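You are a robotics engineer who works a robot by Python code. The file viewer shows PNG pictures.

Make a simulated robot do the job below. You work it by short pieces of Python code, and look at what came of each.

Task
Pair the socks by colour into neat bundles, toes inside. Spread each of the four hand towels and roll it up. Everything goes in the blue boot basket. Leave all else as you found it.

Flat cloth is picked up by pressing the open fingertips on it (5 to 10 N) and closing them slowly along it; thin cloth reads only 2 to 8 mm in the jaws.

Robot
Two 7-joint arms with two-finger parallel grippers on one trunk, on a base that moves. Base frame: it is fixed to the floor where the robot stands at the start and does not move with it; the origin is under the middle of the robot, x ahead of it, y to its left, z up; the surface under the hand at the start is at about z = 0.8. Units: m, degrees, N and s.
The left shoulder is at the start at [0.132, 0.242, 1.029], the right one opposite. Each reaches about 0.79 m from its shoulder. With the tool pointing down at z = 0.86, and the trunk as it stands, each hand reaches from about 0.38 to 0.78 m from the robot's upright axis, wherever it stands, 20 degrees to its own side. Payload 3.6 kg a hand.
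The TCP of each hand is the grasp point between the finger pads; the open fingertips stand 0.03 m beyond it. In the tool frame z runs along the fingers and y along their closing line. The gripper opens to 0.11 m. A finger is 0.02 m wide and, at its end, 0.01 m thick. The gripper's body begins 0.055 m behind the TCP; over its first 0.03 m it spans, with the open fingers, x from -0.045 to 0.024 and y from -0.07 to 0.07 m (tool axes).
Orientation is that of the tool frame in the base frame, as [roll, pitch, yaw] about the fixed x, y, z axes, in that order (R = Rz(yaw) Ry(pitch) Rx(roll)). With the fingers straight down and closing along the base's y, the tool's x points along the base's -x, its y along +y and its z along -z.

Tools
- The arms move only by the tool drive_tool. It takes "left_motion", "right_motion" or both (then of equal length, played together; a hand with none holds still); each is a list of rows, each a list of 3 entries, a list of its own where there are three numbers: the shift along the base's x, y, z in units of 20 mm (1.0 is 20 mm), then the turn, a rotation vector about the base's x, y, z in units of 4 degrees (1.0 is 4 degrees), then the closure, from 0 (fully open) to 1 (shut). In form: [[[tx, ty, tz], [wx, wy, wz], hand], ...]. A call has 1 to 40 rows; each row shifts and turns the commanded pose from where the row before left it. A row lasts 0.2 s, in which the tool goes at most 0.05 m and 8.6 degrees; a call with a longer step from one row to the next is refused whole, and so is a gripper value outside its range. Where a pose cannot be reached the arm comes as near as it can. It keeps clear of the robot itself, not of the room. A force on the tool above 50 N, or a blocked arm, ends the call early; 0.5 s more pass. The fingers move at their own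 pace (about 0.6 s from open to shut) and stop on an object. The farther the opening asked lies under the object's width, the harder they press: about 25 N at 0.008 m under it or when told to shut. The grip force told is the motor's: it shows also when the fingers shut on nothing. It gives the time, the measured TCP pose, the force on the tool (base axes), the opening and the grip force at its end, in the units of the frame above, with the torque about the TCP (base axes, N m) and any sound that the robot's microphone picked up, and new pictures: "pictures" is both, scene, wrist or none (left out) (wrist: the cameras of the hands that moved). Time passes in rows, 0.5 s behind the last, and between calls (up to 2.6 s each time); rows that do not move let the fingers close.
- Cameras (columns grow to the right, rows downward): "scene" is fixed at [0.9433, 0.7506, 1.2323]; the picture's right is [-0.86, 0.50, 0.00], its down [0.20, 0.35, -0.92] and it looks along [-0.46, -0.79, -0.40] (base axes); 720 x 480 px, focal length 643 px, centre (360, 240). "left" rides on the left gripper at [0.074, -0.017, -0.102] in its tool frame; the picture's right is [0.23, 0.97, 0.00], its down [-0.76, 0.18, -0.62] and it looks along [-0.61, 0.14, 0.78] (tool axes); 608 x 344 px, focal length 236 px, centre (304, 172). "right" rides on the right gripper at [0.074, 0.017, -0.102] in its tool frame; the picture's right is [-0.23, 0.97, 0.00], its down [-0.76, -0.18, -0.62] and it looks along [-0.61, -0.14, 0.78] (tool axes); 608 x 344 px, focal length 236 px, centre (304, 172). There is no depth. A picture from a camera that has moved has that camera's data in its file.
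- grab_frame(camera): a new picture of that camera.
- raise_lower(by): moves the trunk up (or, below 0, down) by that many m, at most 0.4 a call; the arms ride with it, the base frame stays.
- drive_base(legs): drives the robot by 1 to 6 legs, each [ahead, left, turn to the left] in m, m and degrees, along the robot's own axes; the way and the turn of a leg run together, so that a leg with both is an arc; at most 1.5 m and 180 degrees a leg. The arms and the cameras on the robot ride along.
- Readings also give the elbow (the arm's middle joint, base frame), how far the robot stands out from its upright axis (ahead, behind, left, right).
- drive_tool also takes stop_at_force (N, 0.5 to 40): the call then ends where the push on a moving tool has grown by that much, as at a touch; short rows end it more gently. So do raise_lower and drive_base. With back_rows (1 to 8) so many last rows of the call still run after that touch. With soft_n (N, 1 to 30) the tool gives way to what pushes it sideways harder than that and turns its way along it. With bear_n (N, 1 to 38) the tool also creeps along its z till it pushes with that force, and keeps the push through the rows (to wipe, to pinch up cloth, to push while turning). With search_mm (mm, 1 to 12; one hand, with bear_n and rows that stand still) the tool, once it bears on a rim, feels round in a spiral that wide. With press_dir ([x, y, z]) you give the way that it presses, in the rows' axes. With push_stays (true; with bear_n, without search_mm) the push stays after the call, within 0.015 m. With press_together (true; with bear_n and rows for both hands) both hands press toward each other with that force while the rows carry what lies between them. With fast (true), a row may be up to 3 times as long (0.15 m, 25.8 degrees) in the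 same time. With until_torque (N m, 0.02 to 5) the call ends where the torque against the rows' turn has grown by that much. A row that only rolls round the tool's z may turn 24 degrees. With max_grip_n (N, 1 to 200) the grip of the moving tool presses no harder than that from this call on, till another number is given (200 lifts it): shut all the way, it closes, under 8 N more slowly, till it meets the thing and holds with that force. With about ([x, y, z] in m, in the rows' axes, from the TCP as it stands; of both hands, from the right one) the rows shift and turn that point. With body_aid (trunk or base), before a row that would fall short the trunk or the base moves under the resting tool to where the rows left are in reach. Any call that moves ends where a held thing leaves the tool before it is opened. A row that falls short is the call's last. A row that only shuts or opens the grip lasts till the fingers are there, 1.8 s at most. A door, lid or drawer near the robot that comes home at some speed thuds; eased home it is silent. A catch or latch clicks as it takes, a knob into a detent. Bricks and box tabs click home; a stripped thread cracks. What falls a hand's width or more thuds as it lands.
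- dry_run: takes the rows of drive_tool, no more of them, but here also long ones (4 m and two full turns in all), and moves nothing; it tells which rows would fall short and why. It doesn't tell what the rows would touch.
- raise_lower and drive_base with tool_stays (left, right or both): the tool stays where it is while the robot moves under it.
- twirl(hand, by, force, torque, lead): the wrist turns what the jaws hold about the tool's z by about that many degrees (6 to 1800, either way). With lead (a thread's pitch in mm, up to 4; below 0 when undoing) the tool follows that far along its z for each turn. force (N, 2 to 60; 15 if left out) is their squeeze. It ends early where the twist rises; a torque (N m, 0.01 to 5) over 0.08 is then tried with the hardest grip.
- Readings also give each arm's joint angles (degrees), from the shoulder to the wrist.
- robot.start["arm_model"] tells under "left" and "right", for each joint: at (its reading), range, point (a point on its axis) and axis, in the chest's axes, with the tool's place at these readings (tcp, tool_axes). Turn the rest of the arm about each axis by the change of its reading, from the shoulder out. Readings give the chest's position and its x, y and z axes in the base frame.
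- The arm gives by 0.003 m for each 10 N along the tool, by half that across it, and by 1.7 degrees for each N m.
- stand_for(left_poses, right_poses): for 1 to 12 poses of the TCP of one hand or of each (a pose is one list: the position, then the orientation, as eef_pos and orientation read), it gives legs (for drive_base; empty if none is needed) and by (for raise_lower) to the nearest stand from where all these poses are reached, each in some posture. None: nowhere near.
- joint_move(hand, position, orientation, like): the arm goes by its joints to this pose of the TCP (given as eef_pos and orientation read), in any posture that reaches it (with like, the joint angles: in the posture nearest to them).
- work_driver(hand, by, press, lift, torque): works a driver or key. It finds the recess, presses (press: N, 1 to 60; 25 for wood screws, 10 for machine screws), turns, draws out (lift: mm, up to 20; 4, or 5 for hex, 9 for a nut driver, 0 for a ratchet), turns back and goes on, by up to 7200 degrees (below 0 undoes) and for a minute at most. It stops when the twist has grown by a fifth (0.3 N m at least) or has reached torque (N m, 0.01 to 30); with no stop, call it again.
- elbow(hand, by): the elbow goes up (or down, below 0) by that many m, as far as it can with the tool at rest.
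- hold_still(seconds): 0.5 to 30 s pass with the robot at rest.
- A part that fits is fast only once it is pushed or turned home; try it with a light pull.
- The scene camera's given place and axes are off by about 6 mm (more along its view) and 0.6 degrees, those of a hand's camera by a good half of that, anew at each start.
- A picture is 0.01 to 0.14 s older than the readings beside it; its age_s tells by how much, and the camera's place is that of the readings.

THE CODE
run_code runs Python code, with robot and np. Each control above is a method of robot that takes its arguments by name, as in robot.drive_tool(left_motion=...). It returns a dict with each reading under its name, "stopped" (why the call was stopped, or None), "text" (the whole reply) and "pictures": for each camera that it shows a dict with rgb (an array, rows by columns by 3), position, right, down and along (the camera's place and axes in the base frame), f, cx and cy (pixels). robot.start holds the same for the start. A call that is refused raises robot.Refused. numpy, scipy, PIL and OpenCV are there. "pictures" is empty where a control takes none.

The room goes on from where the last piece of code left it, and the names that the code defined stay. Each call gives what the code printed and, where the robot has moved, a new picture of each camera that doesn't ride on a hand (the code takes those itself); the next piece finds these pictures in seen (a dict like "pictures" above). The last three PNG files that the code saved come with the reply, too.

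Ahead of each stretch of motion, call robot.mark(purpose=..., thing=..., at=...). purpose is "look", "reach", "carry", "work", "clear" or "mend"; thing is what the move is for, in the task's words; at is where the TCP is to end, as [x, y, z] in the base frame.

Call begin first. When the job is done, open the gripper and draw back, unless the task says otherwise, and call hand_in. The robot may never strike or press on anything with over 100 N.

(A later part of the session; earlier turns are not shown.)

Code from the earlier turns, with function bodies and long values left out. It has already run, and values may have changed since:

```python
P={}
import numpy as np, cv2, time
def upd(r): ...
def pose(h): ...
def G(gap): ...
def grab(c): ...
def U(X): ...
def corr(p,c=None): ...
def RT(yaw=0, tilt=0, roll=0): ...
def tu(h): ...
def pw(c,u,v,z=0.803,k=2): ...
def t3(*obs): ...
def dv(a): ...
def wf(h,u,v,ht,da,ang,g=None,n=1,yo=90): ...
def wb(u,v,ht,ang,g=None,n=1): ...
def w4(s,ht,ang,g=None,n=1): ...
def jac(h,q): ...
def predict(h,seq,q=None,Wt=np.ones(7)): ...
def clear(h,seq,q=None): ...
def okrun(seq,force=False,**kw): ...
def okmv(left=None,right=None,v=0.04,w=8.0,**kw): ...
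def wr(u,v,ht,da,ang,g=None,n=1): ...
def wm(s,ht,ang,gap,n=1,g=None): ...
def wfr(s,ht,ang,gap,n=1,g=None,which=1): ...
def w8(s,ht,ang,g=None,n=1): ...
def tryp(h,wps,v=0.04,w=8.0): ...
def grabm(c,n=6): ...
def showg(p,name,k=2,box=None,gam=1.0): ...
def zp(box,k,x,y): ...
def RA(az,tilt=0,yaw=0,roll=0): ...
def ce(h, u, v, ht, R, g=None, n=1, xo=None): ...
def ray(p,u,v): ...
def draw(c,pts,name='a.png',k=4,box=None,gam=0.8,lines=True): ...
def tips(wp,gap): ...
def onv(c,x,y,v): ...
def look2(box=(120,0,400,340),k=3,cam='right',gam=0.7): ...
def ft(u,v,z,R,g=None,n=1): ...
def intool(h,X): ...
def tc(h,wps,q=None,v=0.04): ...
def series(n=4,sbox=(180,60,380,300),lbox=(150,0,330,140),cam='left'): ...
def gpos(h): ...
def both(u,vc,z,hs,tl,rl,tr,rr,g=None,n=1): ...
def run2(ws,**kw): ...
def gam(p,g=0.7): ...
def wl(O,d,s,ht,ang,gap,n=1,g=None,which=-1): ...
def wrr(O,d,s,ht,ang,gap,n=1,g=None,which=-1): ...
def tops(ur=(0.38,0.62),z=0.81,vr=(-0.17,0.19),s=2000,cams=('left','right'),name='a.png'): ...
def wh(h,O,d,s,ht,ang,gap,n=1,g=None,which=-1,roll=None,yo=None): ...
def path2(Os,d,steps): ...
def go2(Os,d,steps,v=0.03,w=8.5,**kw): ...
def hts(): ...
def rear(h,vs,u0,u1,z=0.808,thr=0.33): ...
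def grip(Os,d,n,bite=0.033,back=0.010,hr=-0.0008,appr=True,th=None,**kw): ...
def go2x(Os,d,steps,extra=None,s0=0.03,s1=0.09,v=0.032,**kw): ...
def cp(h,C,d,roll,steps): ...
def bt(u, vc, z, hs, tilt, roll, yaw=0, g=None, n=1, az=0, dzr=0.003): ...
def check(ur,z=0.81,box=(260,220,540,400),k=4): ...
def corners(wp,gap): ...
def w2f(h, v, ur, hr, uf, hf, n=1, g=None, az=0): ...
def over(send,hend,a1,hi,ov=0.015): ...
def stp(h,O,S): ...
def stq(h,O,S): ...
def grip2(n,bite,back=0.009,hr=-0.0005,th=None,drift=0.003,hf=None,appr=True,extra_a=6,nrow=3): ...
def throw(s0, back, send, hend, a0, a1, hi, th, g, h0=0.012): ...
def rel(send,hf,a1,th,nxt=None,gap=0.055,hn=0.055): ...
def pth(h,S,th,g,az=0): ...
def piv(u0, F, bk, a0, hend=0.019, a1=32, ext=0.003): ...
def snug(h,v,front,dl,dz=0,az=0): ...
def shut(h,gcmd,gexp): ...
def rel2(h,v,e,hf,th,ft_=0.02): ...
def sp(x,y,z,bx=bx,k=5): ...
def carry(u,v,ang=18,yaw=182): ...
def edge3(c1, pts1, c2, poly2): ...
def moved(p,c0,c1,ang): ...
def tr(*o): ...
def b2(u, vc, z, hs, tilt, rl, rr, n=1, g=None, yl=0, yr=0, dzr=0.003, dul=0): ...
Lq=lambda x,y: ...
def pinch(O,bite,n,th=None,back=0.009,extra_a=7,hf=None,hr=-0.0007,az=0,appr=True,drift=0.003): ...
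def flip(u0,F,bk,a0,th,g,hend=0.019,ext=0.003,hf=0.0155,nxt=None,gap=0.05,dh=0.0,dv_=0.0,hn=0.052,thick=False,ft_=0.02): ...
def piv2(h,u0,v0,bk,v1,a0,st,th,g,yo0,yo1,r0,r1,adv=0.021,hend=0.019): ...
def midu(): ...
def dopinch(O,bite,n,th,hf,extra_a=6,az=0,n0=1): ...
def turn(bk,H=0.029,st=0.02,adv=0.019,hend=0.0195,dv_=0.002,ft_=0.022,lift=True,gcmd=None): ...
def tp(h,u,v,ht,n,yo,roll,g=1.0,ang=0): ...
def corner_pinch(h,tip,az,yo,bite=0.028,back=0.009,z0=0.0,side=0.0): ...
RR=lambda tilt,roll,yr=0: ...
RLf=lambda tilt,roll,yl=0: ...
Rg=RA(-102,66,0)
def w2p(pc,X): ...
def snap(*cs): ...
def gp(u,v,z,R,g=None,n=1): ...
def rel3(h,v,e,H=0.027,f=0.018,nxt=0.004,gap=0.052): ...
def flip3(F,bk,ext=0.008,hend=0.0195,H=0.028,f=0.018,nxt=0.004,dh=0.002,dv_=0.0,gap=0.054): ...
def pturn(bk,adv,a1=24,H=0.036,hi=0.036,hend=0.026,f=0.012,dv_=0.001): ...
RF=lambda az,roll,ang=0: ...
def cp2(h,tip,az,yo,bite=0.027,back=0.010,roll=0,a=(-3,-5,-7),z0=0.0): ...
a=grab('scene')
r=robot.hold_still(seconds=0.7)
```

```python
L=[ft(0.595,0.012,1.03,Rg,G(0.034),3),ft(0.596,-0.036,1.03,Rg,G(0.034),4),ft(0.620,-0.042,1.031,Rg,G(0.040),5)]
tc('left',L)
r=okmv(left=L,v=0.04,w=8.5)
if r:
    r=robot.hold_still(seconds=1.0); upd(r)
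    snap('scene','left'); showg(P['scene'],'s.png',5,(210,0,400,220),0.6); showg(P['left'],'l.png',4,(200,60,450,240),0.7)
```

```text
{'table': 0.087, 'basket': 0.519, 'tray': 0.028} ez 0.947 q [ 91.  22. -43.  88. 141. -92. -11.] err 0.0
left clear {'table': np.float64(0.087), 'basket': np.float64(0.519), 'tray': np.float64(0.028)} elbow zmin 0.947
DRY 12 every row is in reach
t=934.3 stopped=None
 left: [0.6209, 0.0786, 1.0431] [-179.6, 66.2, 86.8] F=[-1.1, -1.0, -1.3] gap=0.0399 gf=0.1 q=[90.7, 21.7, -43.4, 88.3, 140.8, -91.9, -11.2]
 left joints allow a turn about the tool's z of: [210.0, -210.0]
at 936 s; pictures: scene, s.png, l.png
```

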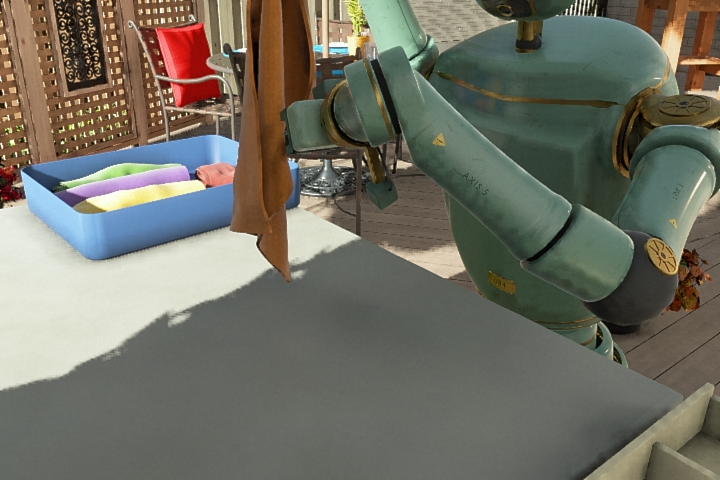

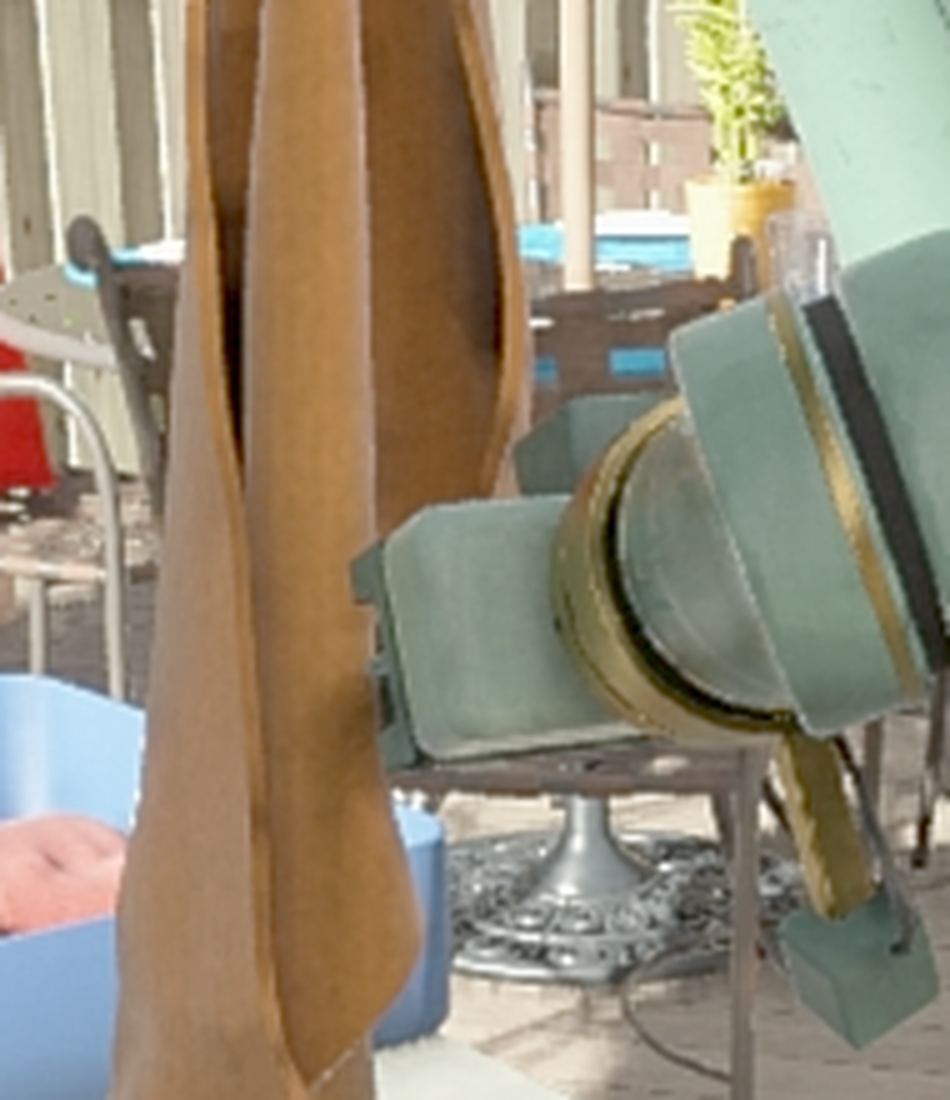

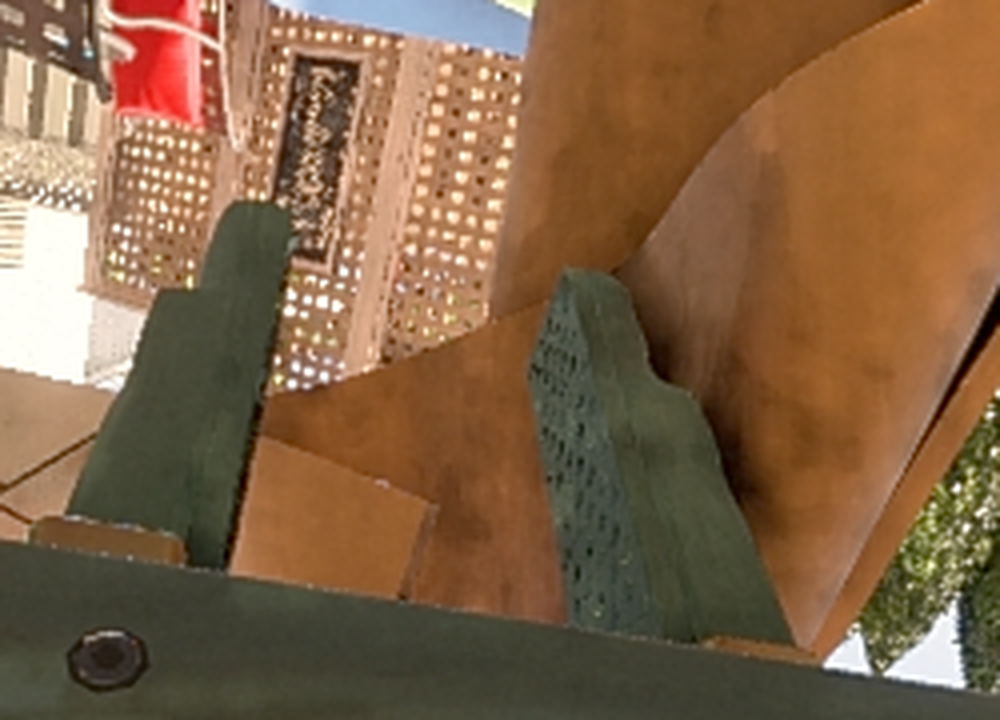

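```python
for z in (1.056,1.060,1.064):
  for nm,(x,y) in {'C':(436,503),'e1':(350,470),'e2':(262,437)}.items():
    X=pw('left',x/4+200,y/4+60,z-{'C':0,'e1':0.0,'e2':0.001}[nm],k=1); print(z,nm,X.round(4),intool('left',X))
pc=corr(P['left']); o=U(pc['position']); d1=U(ray(pc,309,185.7)); d2=U(ray(pc,200+408/4,60+597/4)); n=np.cross(d1,d2); n/=np.linalg.norm(n)
pcs=corr(P['scene']); os_=U(pcs['position'])
for x,y in ((311,70),(310,88),(307.5,98)):
    d=U(ray(pcs,x,y)); t=(o-os_)@n/(d@n); print((os_+t*d).round(3))
```

```text
1.056 C [ 0.6321 -0.011   1.056 ] [-0.0096  0.0056 -0.0099]
1.056 e1 [ 0.6193 -0.0178  1.056 ] [-0.0134 -0.0055 -0.0014]
1.056 e2 [ 0.6055 -0.0212  1.055 ] [-0.0149 -0.0183  0.0047]
1.06 C [ 0.6318 -0.0249  1.06  ] [-0.0188  0.0082  0.001 ]
1.06 e1 [ 0.6174 -0.0324  1.06  ] [-0.023  -0.0043  0.0105]
1.06 e2 [ 0.6019 -0.0367  1.059 ] [-0.025  -0.0186  0.0177]
1.064 C [ 0.6314 -0.0388  1.064 ] [-0.028   0.0107  0.0119]
1.064 e1 [ 0.6156 -0.0471  1.064 ] [-0.0326 -0.0031  0.0223]
1.064 e2 [ 0.5984 -0.0523  1.063 ] [-0.0351 -0.0188  0.0306]
[6.270e-01 1.000e-03 1.123e+00]
[0.629 0.    1.103]
[ 0.63  -0.004  1.091]
at 936 s; pictures: none, as the robot has not moved
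```

```python
Rg2=RA(-111,66,0)
L=[ft(0.616,-0.032,1.033,Rg2,G(0.042),3),ft(0.615,-0.031,1.058,Rg2,G(0.042),4)]
Rr=[ft(0.633,-0.041,1.30,RT(175,30,14),1.0,3),ft(0.633,-0.041,1.30,RT(182,30,14),1.0,4)]
tc('left',L)
prevL=P['left']
r=okmv(left=L,right=Rr,v=0.04,w=8.5)
if r:
    snap('scene','left'); showg(P['scene'],'s.png',5,(210,0,400,220),0.6); showg(P['left'],'l.png',4,(200,60,450,240),0.7)
```

```text
{'table': 0.098, 'basket': 0.52, 'tray': 0.057} ez 0.958 q [  97.   19.  -44.   79.  154. -103.  -14.] err 0.0
left clear {'table': np.float64(0.098), 'basket': np.float64(0.52), 'tray': np.float64(0.057)} elbow zmin 0.958
right clear {'table': np.float64(0.24), 'basket': np.float64(0.201), 'tray': np.float64(0.634)} elbow zmin 1.286
DRY 7 every row is in reach
t=937.9 stopped=None
 left: [0.6186, 0.0884, 1.0703] [179.4, 66.1, 77.2] F=[-1.4, -1.1, -1.2] gap=0.0428 gf=0.2 q=[96.4, 19.4, -44.0, 79.1, 153.7, -103.1, -13.8]
 right: [0.6183, 0.0462, 1.3248] [-164.9, -29.5, 2.7] F=[0.2, -1.0, 0.2] gap=0.0036 gf=20.5 q=[165.0, 2.6, -93.6, 40.4, -104.8, 124.1, 3.9]
 left joints allow a turn about the tool's z of: [200.0, -200.0] | right joints allow a turn about the tool's z of: [170.0, -170.0]
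at 938 s; pictures: scene, s.png, l.png
```

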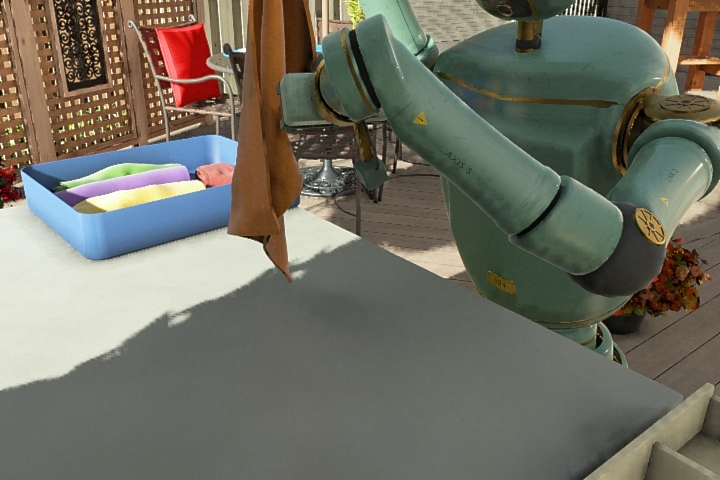

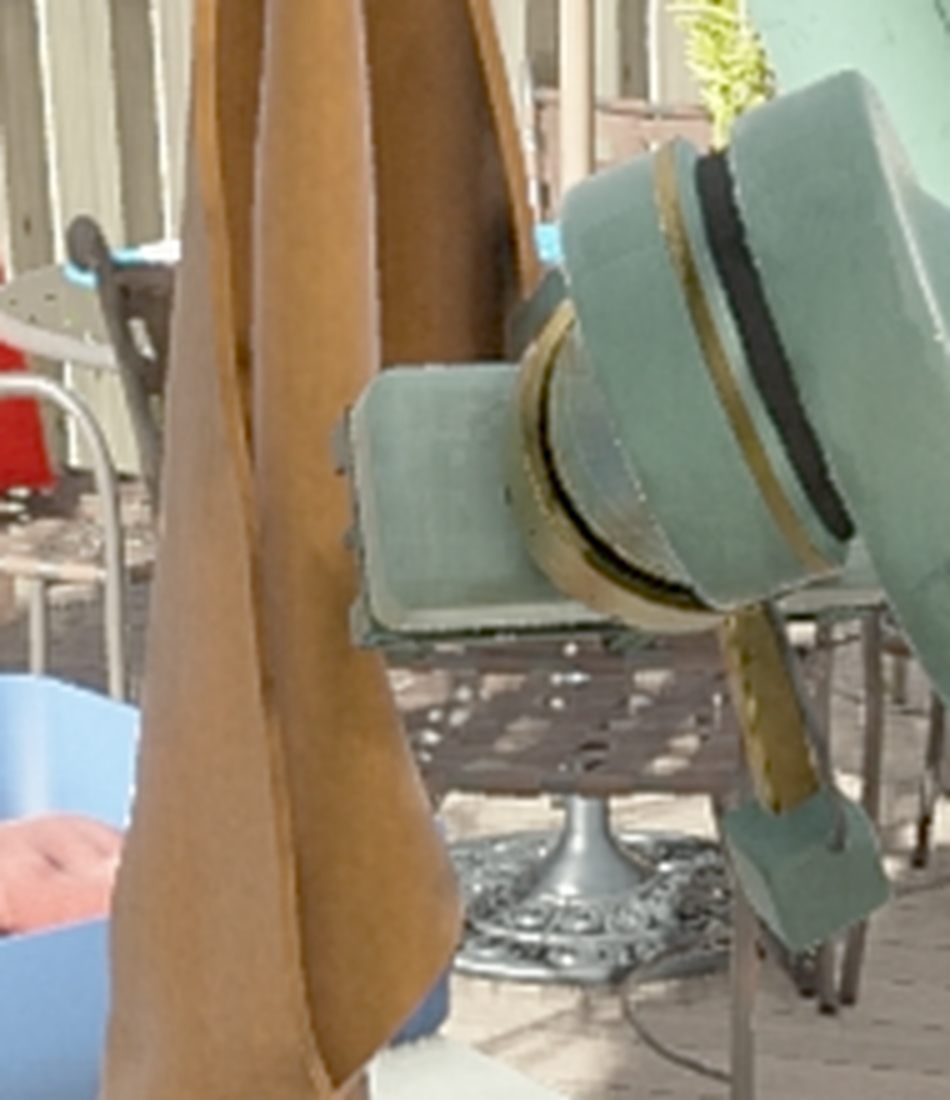

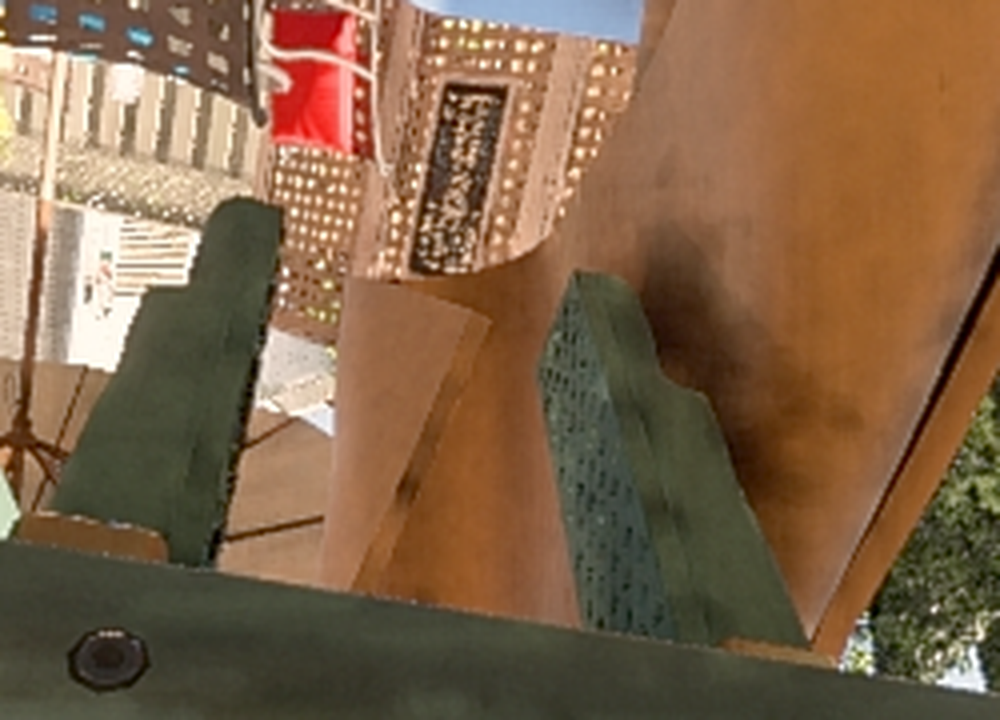

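```python
pc=corr(P['left']); o=U(pc['position']); d=U(ray(pc,321.2,140))
for v in (0,-0.01,-0.02,-0.03): Y=o+d*(v-o[1])/d[1]; print(Y.round(4),intool('left',Y))
d2=U(ray(pc,200+368/4,60+592/4)); n=np.cross(d,d2); n/=np.linalg.norm(n)
pcs=corr(P['scene']); os_=U(pcs['position'])
for x,y in ((308,10),(313,35),(315,55)):
    dd=U(ray(pcs,x,y)); t=(o-os_)@n/(dd@n); print((os_+t*dd).round(3))
print('hem px', 236*0.0038/ (26/4))
```

```text
[0.6336 0.     1.0582] [ 0.0143  0.0063 -0.0023]
[ 0.6319 -0.01    1.059 ] [0.0095 0.0083 0.0065]
[ 0.6302 -0.02    1.0599] [0.0047 0.0102 0.0152]
[ 0.6285 -0.03    1.0607] [-0.0001  0.0122  0.024 ]
[ 0.602 -0.038  1.183]
[ 0.61  -0.017  1.158]
[ 0.616 -0.006  1.138]
hem px 0.1379692307692308
at 938 s; pictures: none, as the robot has not moved
```

```python
L=[ft(0.617,-0.037,1.059,Rg2,G(0.028),2),ft(0.618,-0.037,1.059,Rg2,G(0.014),2),ft(0.618,-0.037,1.059,Rg2,1.0,1),ft(0.618,-0.037,1.059,Rg2,1.0,2)]
r=okmv(left=L,v=0.04,w=8.5)
if r:
    snap('scene','left'); showg(P['left'],'l.png',4,(200,60,450,240),0.7)
```

```text
left clear {'table': np.float64(0.124), 'basket': np.float64(0.528), 'tray': np.float64(0.086)} elbow zmin 0.984
DRY 7 every row is in reach
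t=940.8 stopped=None
 left: [0.6226, 0.0819, 1.0718] [-179.5, 65.5, 78.2] F=[-1.3, -1.1, -1.2] gap=0.0023 gf=25.3 q=[97.5, 18.0, -44.7, 77.3, 153.5, -103.5, -13.5]
 left joints allow a turn about the tool's z of: [200.0, -200.0]
at 941 s; pictures: scene, l.png
```

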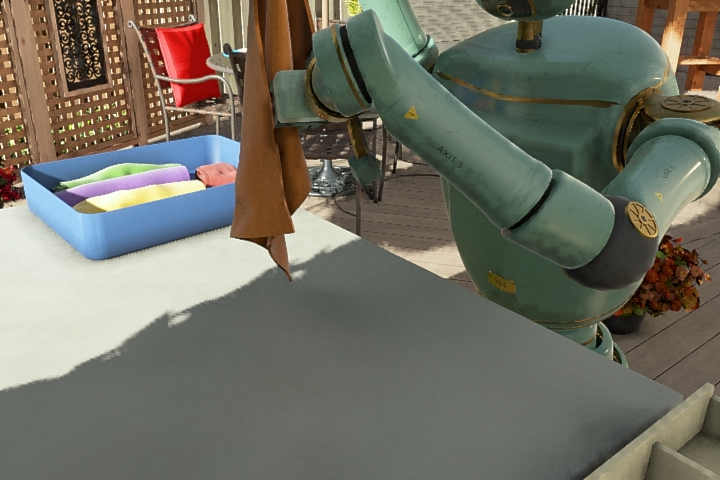

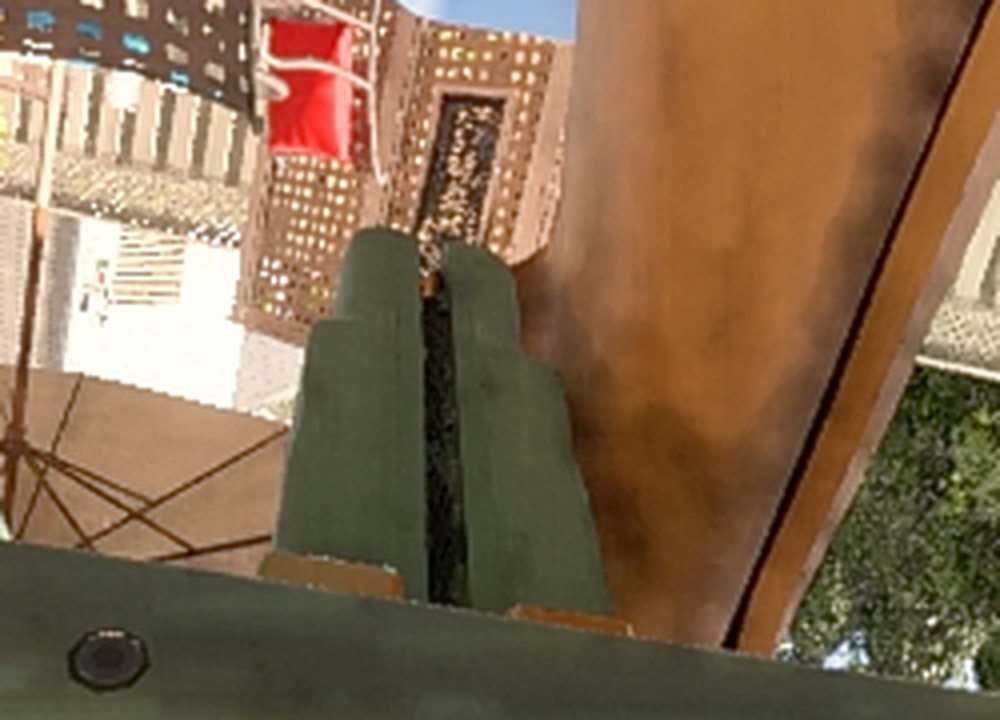

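```python
p,R=pose('left')[:2]; pc=corr(P['left']); o=R.inv().apply(pc['position']-p); d=R.inv().apply(ray(pc,307.5,133.7)); print('C in tool',(o-d*o[1]/d[1]).round(4))
G0=[U(pose(h)[0]+0.018*pose(h)[1].apply([0,0,1])) for h in ('left','right')]; print(G0,np.linalg.norm(G0[0]-G0[1]))
WS=[(gp(0.628,0.012,1.09,RLf(4,60,-16),None,3),gp(0.632,-0.05,1.305,RT(155,30,22),None,3)),
    (gp(0.648,0.068,1.145,RLf(14,46,-8),None,3),gp(0.648,-0.072,1.298,RT(124,30,31),None,3)),
    (gp(0.672,0.104,1.22,RLf(27,24,-2),None,3),gp(0.672,-0.10,1.283,RR(32,44,6),None,3)),
    b2(0.73,0,1.262,0.112,43,7,47,3)]
for w in WS:
    a=w[0][0]+0.018*w[0][1].apply([0,0,1]); b=w[1][0]+0.018*w[1][1].apply([0,0,1]); print(round(np.linalg.norm(a-b),3))
robot.mark(purpose='work',thing='orange towel: open it out between the hands',at=WS[-1][0][0].round(3).tolist())
r=run2(WS)
if r:
    snap('left','right','scene'); showg(P['left'],'l.png',2,None,0.8); showg(P['right'],'r.png',2,None,0.8); showg(P['scene'],'s.png',3,(120,0,400,420),0.7)
```

```text
C in tool [0.0132 0.     0.0037]
[array([ 0.62199029, -0.02741825,  1.06433581]), array([ 0.62720964, -0.04308873,  1.3095596 ])] 0.2457794073509925
0.224
0.207
0.214
0.224
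left clear {'table': np.float64(0.134), 'basket': np.float64(0.542), 'tray': np.float64(0.092)} elbow zmin 0.994
right clear {'table': np.float64(0.234), 'basket': np.float64(0.172), 'tray': np.float64(0.634)} elbow zmin 1.167
DRY 17 every row is in reach
t=945.7 stopped=None
 left: [0.6934, 0.2197, 1.2736] [137.1, 5.4, 93.6] F=[-0.2, -0.3, -0.9] gap=0.0023 gf=25.0 q=[140.2, 15.1, -60.2, 58.3, 117.1, -127.4, -6.1]
 right: [0.7326, -0.0161, 1.2745] [-126.6, 32.6, -45.2] F=[-0.2, -1.5, -0.3] gap=0.0036 gf=20.4 q=[134.5, 26.1, -61.9, 58.6, -98.8, 92.4, 87.4]
 left joints allow a turn about the tool's z of: [180.0, -190.0] | right joints allow a turn about the tool's z of: [80.0, -260.0]
at 946 s; pictures: scene, l.png, r.png, s.png
```

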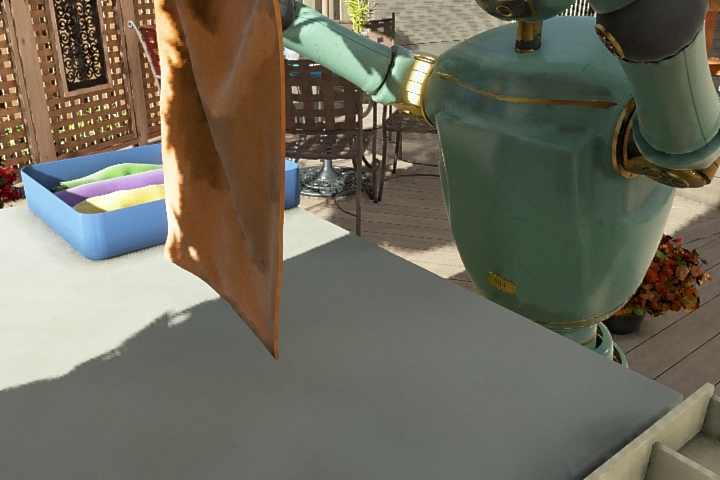

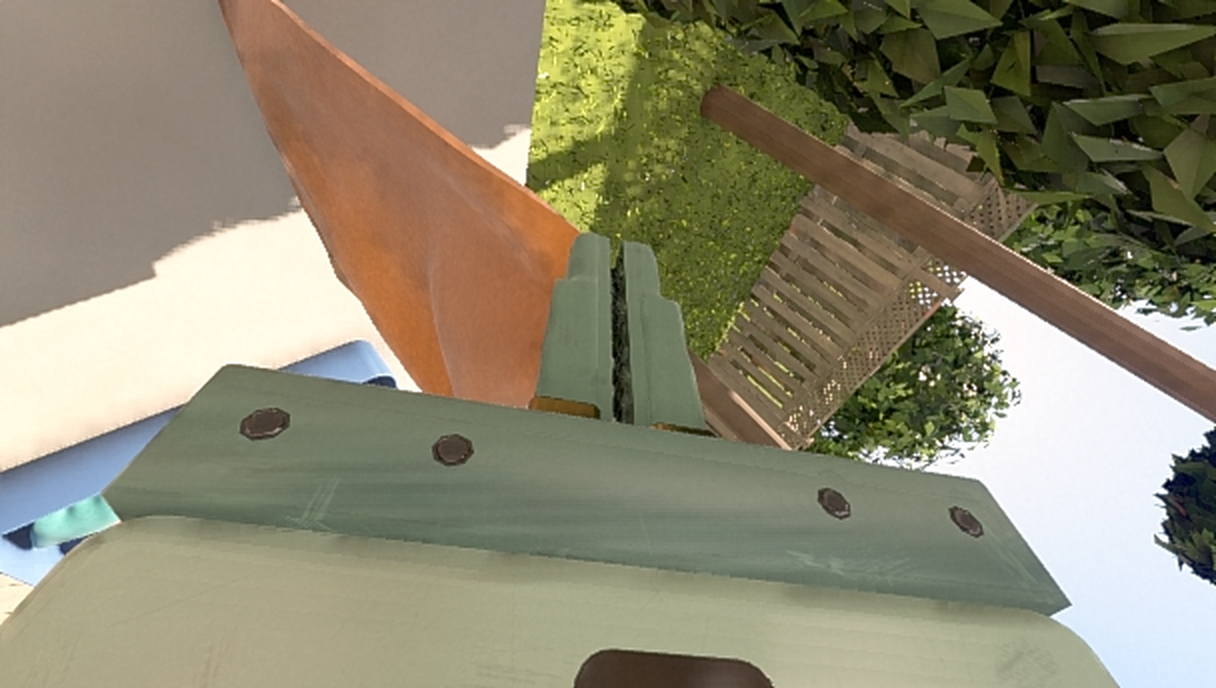

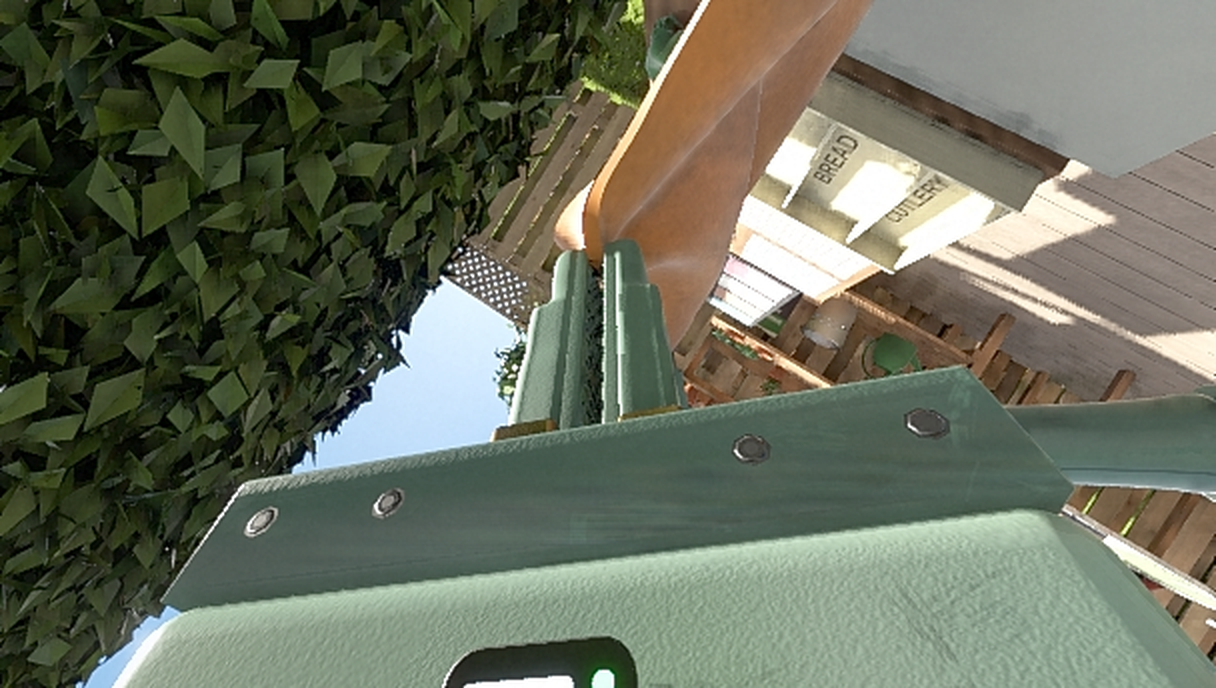

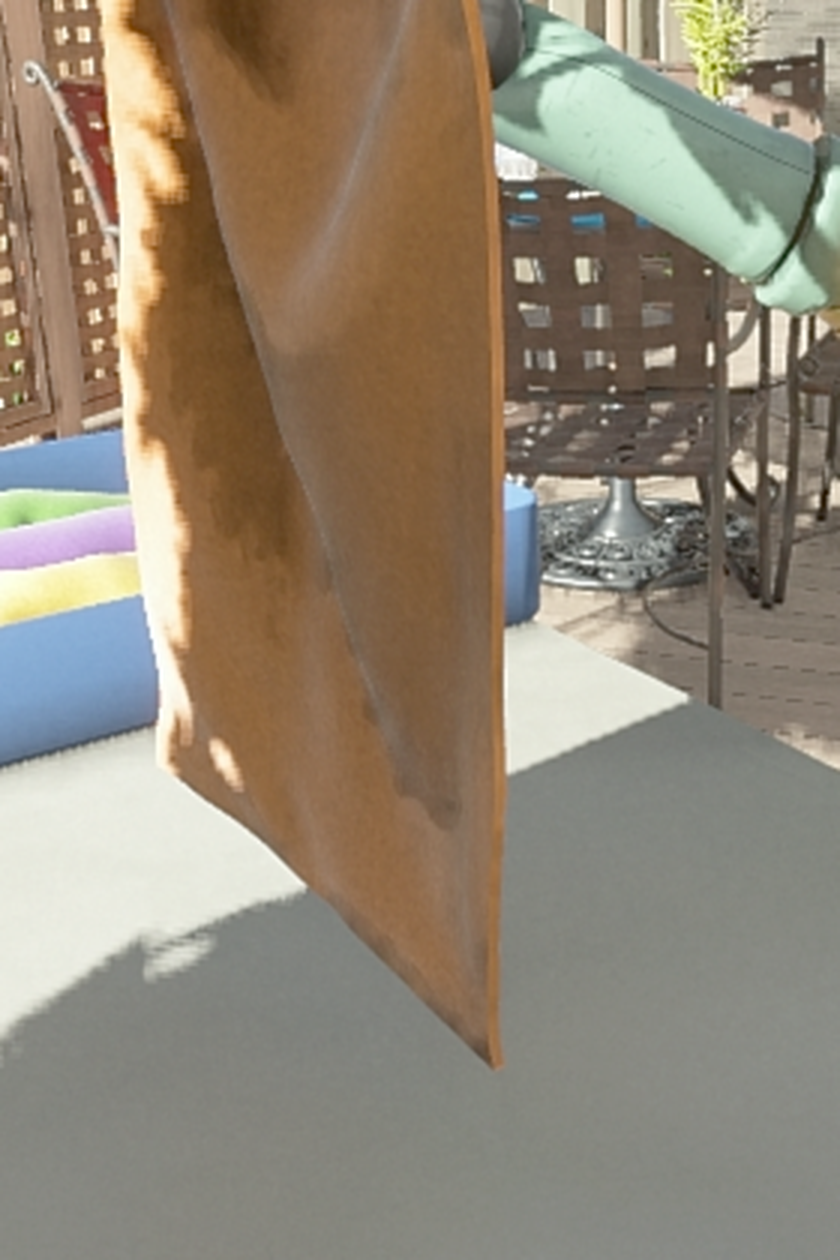

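```python
snap('scene'); showg(P['scene'],'s.png',3,(120,0,400,420),0.7)
for v in (0.12,0.135): print(onv('scene',286,356,v))
for v in (-0.11,-0.125): print(onv('scene',173,255,v))
```

```text
[0.75 0.12 0.86]
[0.76  0.135 0.871]
[ 0.767 -0.11   0.896]
[ 0.761 -0.125  0.889]
at 948 s; pictures: s.png
```

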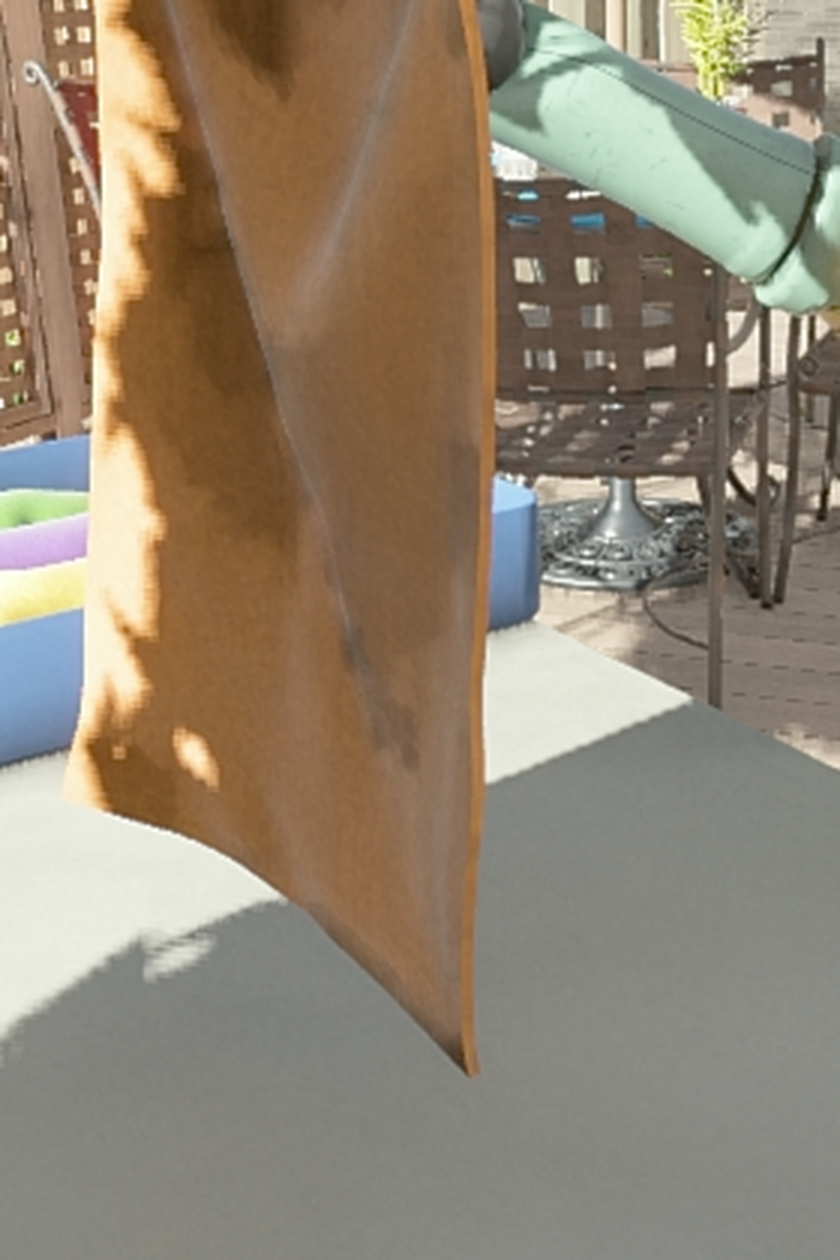

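```python
WS=[b2(0.80,0,1.25,0.115,55,6,45,4),b2(0.865,0,1.235,0.116,68,6,42,6),b2(0.868,0,1.225,0.116,68,6,42,4),b2(0.85,0,1.20,0.116,65,6,42,3),b2(0.785,0,1.168,0.117,54,6,43,5),b2(0.735,0,1.12,0.117,44,5,43,4)]
robot.mark(purpose='work',thing='orange towel: spread it on the table',at=WS[-1][0][0].round(3).tolist())
r=run2(WS)
if r:
    snap('left','right','scene'); showg(P['scene'],'s.png',3,(0,40,380,480),0.7); showg(P['right'],'r.png',2,None,0.8)
```

```text
left clear {'table': np.float64(0.213), 'basket': np.float64(0.581), 'tray': np.float64(0.179)} elbow zmin 1.113
right clear {'table': np.float64(0.198), 'basket': np.float64(0.121), 'tray': np.float64(0.634)} elbow zmin 1.074
DRY 26 every row is in reach
t=953.6 stopped=None
 left: [0.696, 0.2249, 1.1331] [135.5, 3.4, 95.0] F=[0.1, -0.3, -1.1] gap=0.0023 gf=24.8 q=[124.6, 28.6, -66.2, 90.8, 106.8, -116.6, 4.3]
 right: [0.736, -0.019, 1.1324] [-126.9, 29.1, -48.5] F=[0.0, -1.4, 0.0] gap=0.0034 gf=19.8 q=[116.4, 39.0, -62.2, 88.3, -104.5, 75.9, 102.9]
 left joints allow a turn about the tool's z of: [180.0, -170.0] | right joints allow a turn about the tool's z of: [70.0, -270.0]
at 954 s; pictures: scene, s.png, r.png
```

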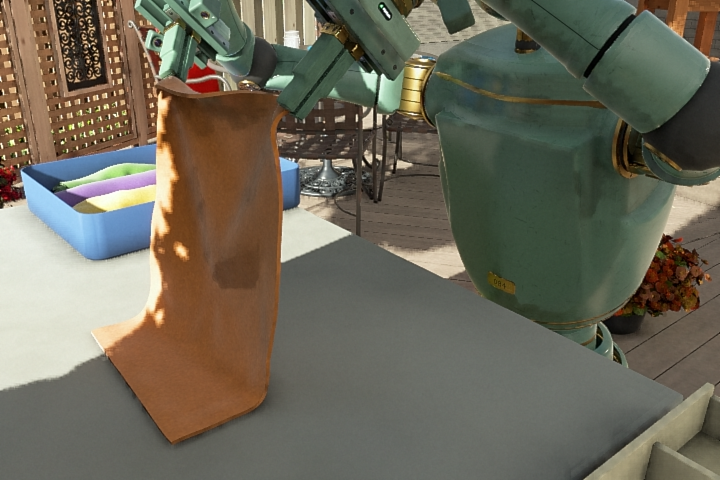

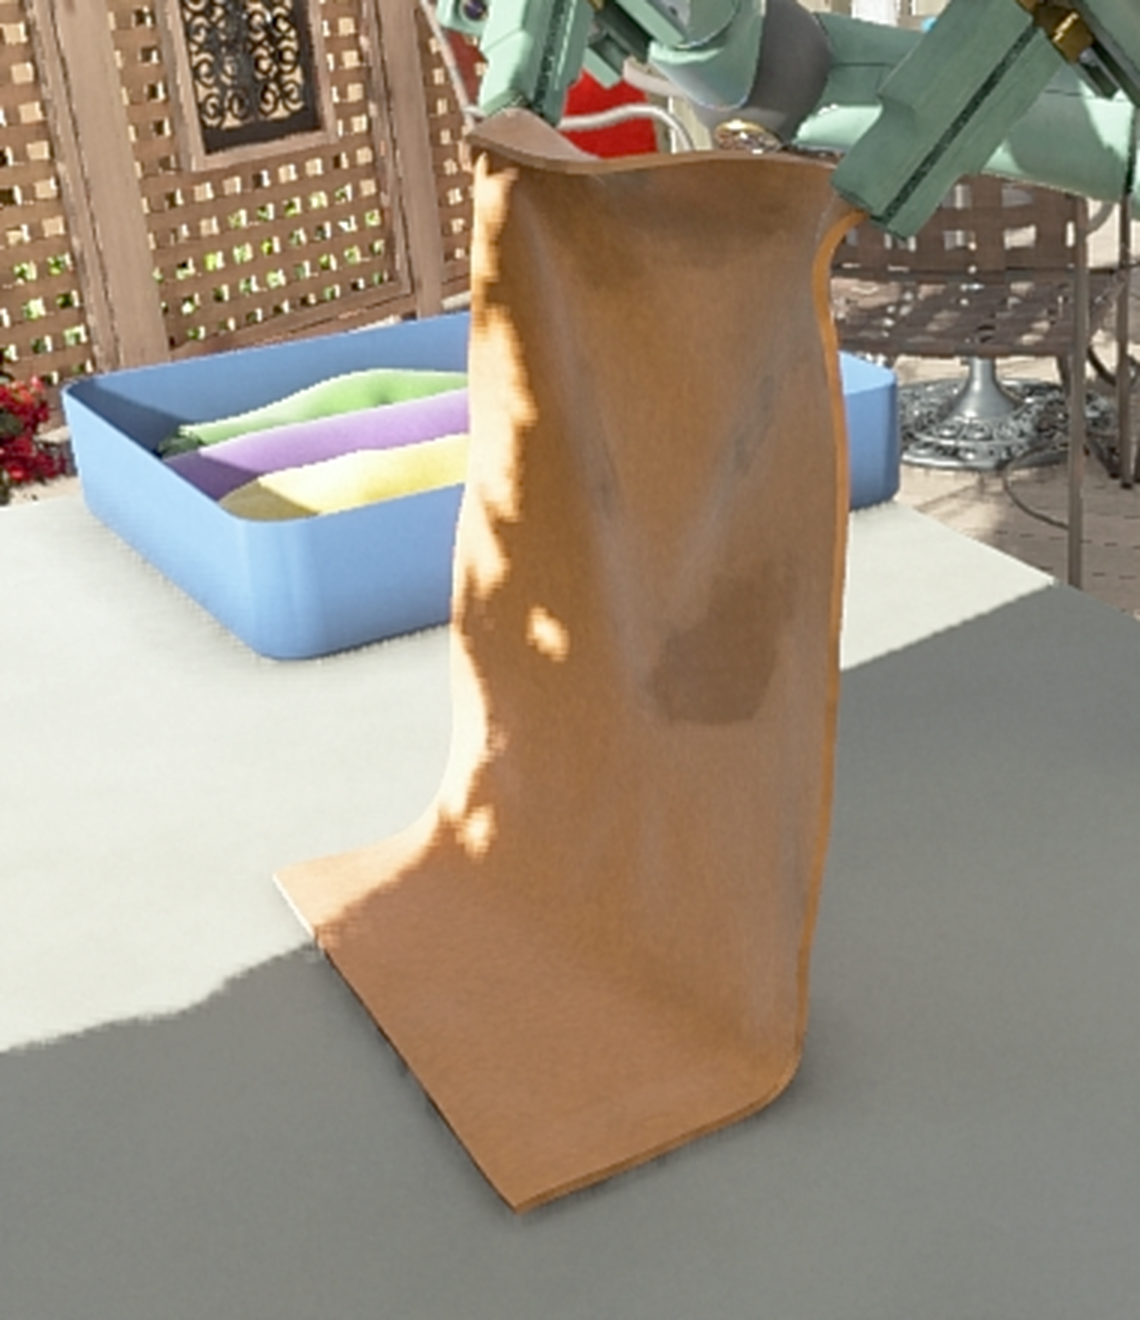

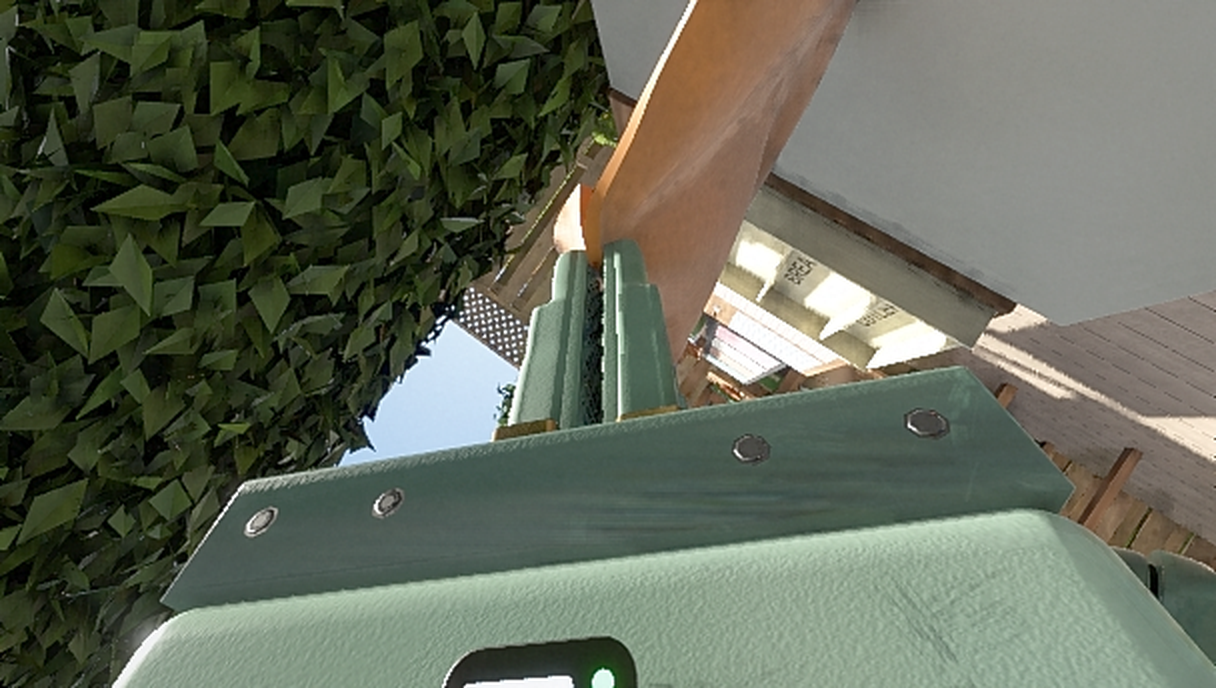

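```python
print(pw('scene',173,442,0.804,k=1),pw('scene',91.5,332,0.804,k=1),pw('scene',255,408,0.804,k=1))
WS=[b2(0.68,0,1.055,0.117,34,5,41,2),b2(0.615,0,0.985,0.117,24,4,37,3),b2(0.515,0,0.88,0.117,8,4,26,4,yl=-2,yr=3),b2(0.468,0,0.832,0.117,0,4,14,3,yl=-3,yr=5,dzr=0.001)]
robot.mark(purpose='work',thing='orange towel: spread it on the table',at=WS[-1][0][0].round(3).tolist())
r=run2(WS)
if r:
    snap('left','right','scene'); showg(P['scene'],'s.png',3,(60,200,560,480),0.8); tops((0.42,0.72),0.804,(-0.17,0.17),2400); showg(P['scene'],'c.png',8,(330,220,500,330),0.7); print(midu())
```

```text
[0.87361763 0.10484855 0.804     ] [ 0.86814916 -0.15022636  0.804     ] [0.78477982 0.10947765 0.804     ]
left clear {'table': np.float64(0.161), 'basket': np.float64(0.468), 'tray': np.float64(0.1)} elbow zmin 1.02
right clear {'table': np.float64(0.151), 'basket': np.float64(0.076), 'tray': np.float64(0.519)} elbow zmin 1.011
DRY 13 every row is in reach
t=957.8 stopped=None
 left: [0.4454, 0.188, 0.851] [-179.8, 4.0, 95.7] F=[-0.4, -0.3, -0.3] gap=0.0023 gf=24.8 q=[108.0, 43.1, -85.7, 135.7, 127.2, -108.2, 34.8]
 right: [0.4823, -0.05, 0.8518] [-179.9, 14.0, -76.7] F=[0.0, 0.1, 2.0] gap=0.0034 gf=19.5 q=[104.4, 44.9, -82.9, 135.5, -117.8, 97.3, 145.7]
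 left joints allow a turn about the tool's z of: [240.0, -180.0] | right joints allow a turn about the tool's z of: [60.0, -320.0]
{'left': (np.float64(0.46829427634377396), np.float64(0.11719845425111206), np.float64(0.40292697754713763), 0.0023), 'right': (np.float64(0.4688579385176772), np.float64(-0.11432118374868497), np.float64(1.0676893207366873), 0.0034)}
at 958 s; pictures: scene, s.png, a.png, c.png
```

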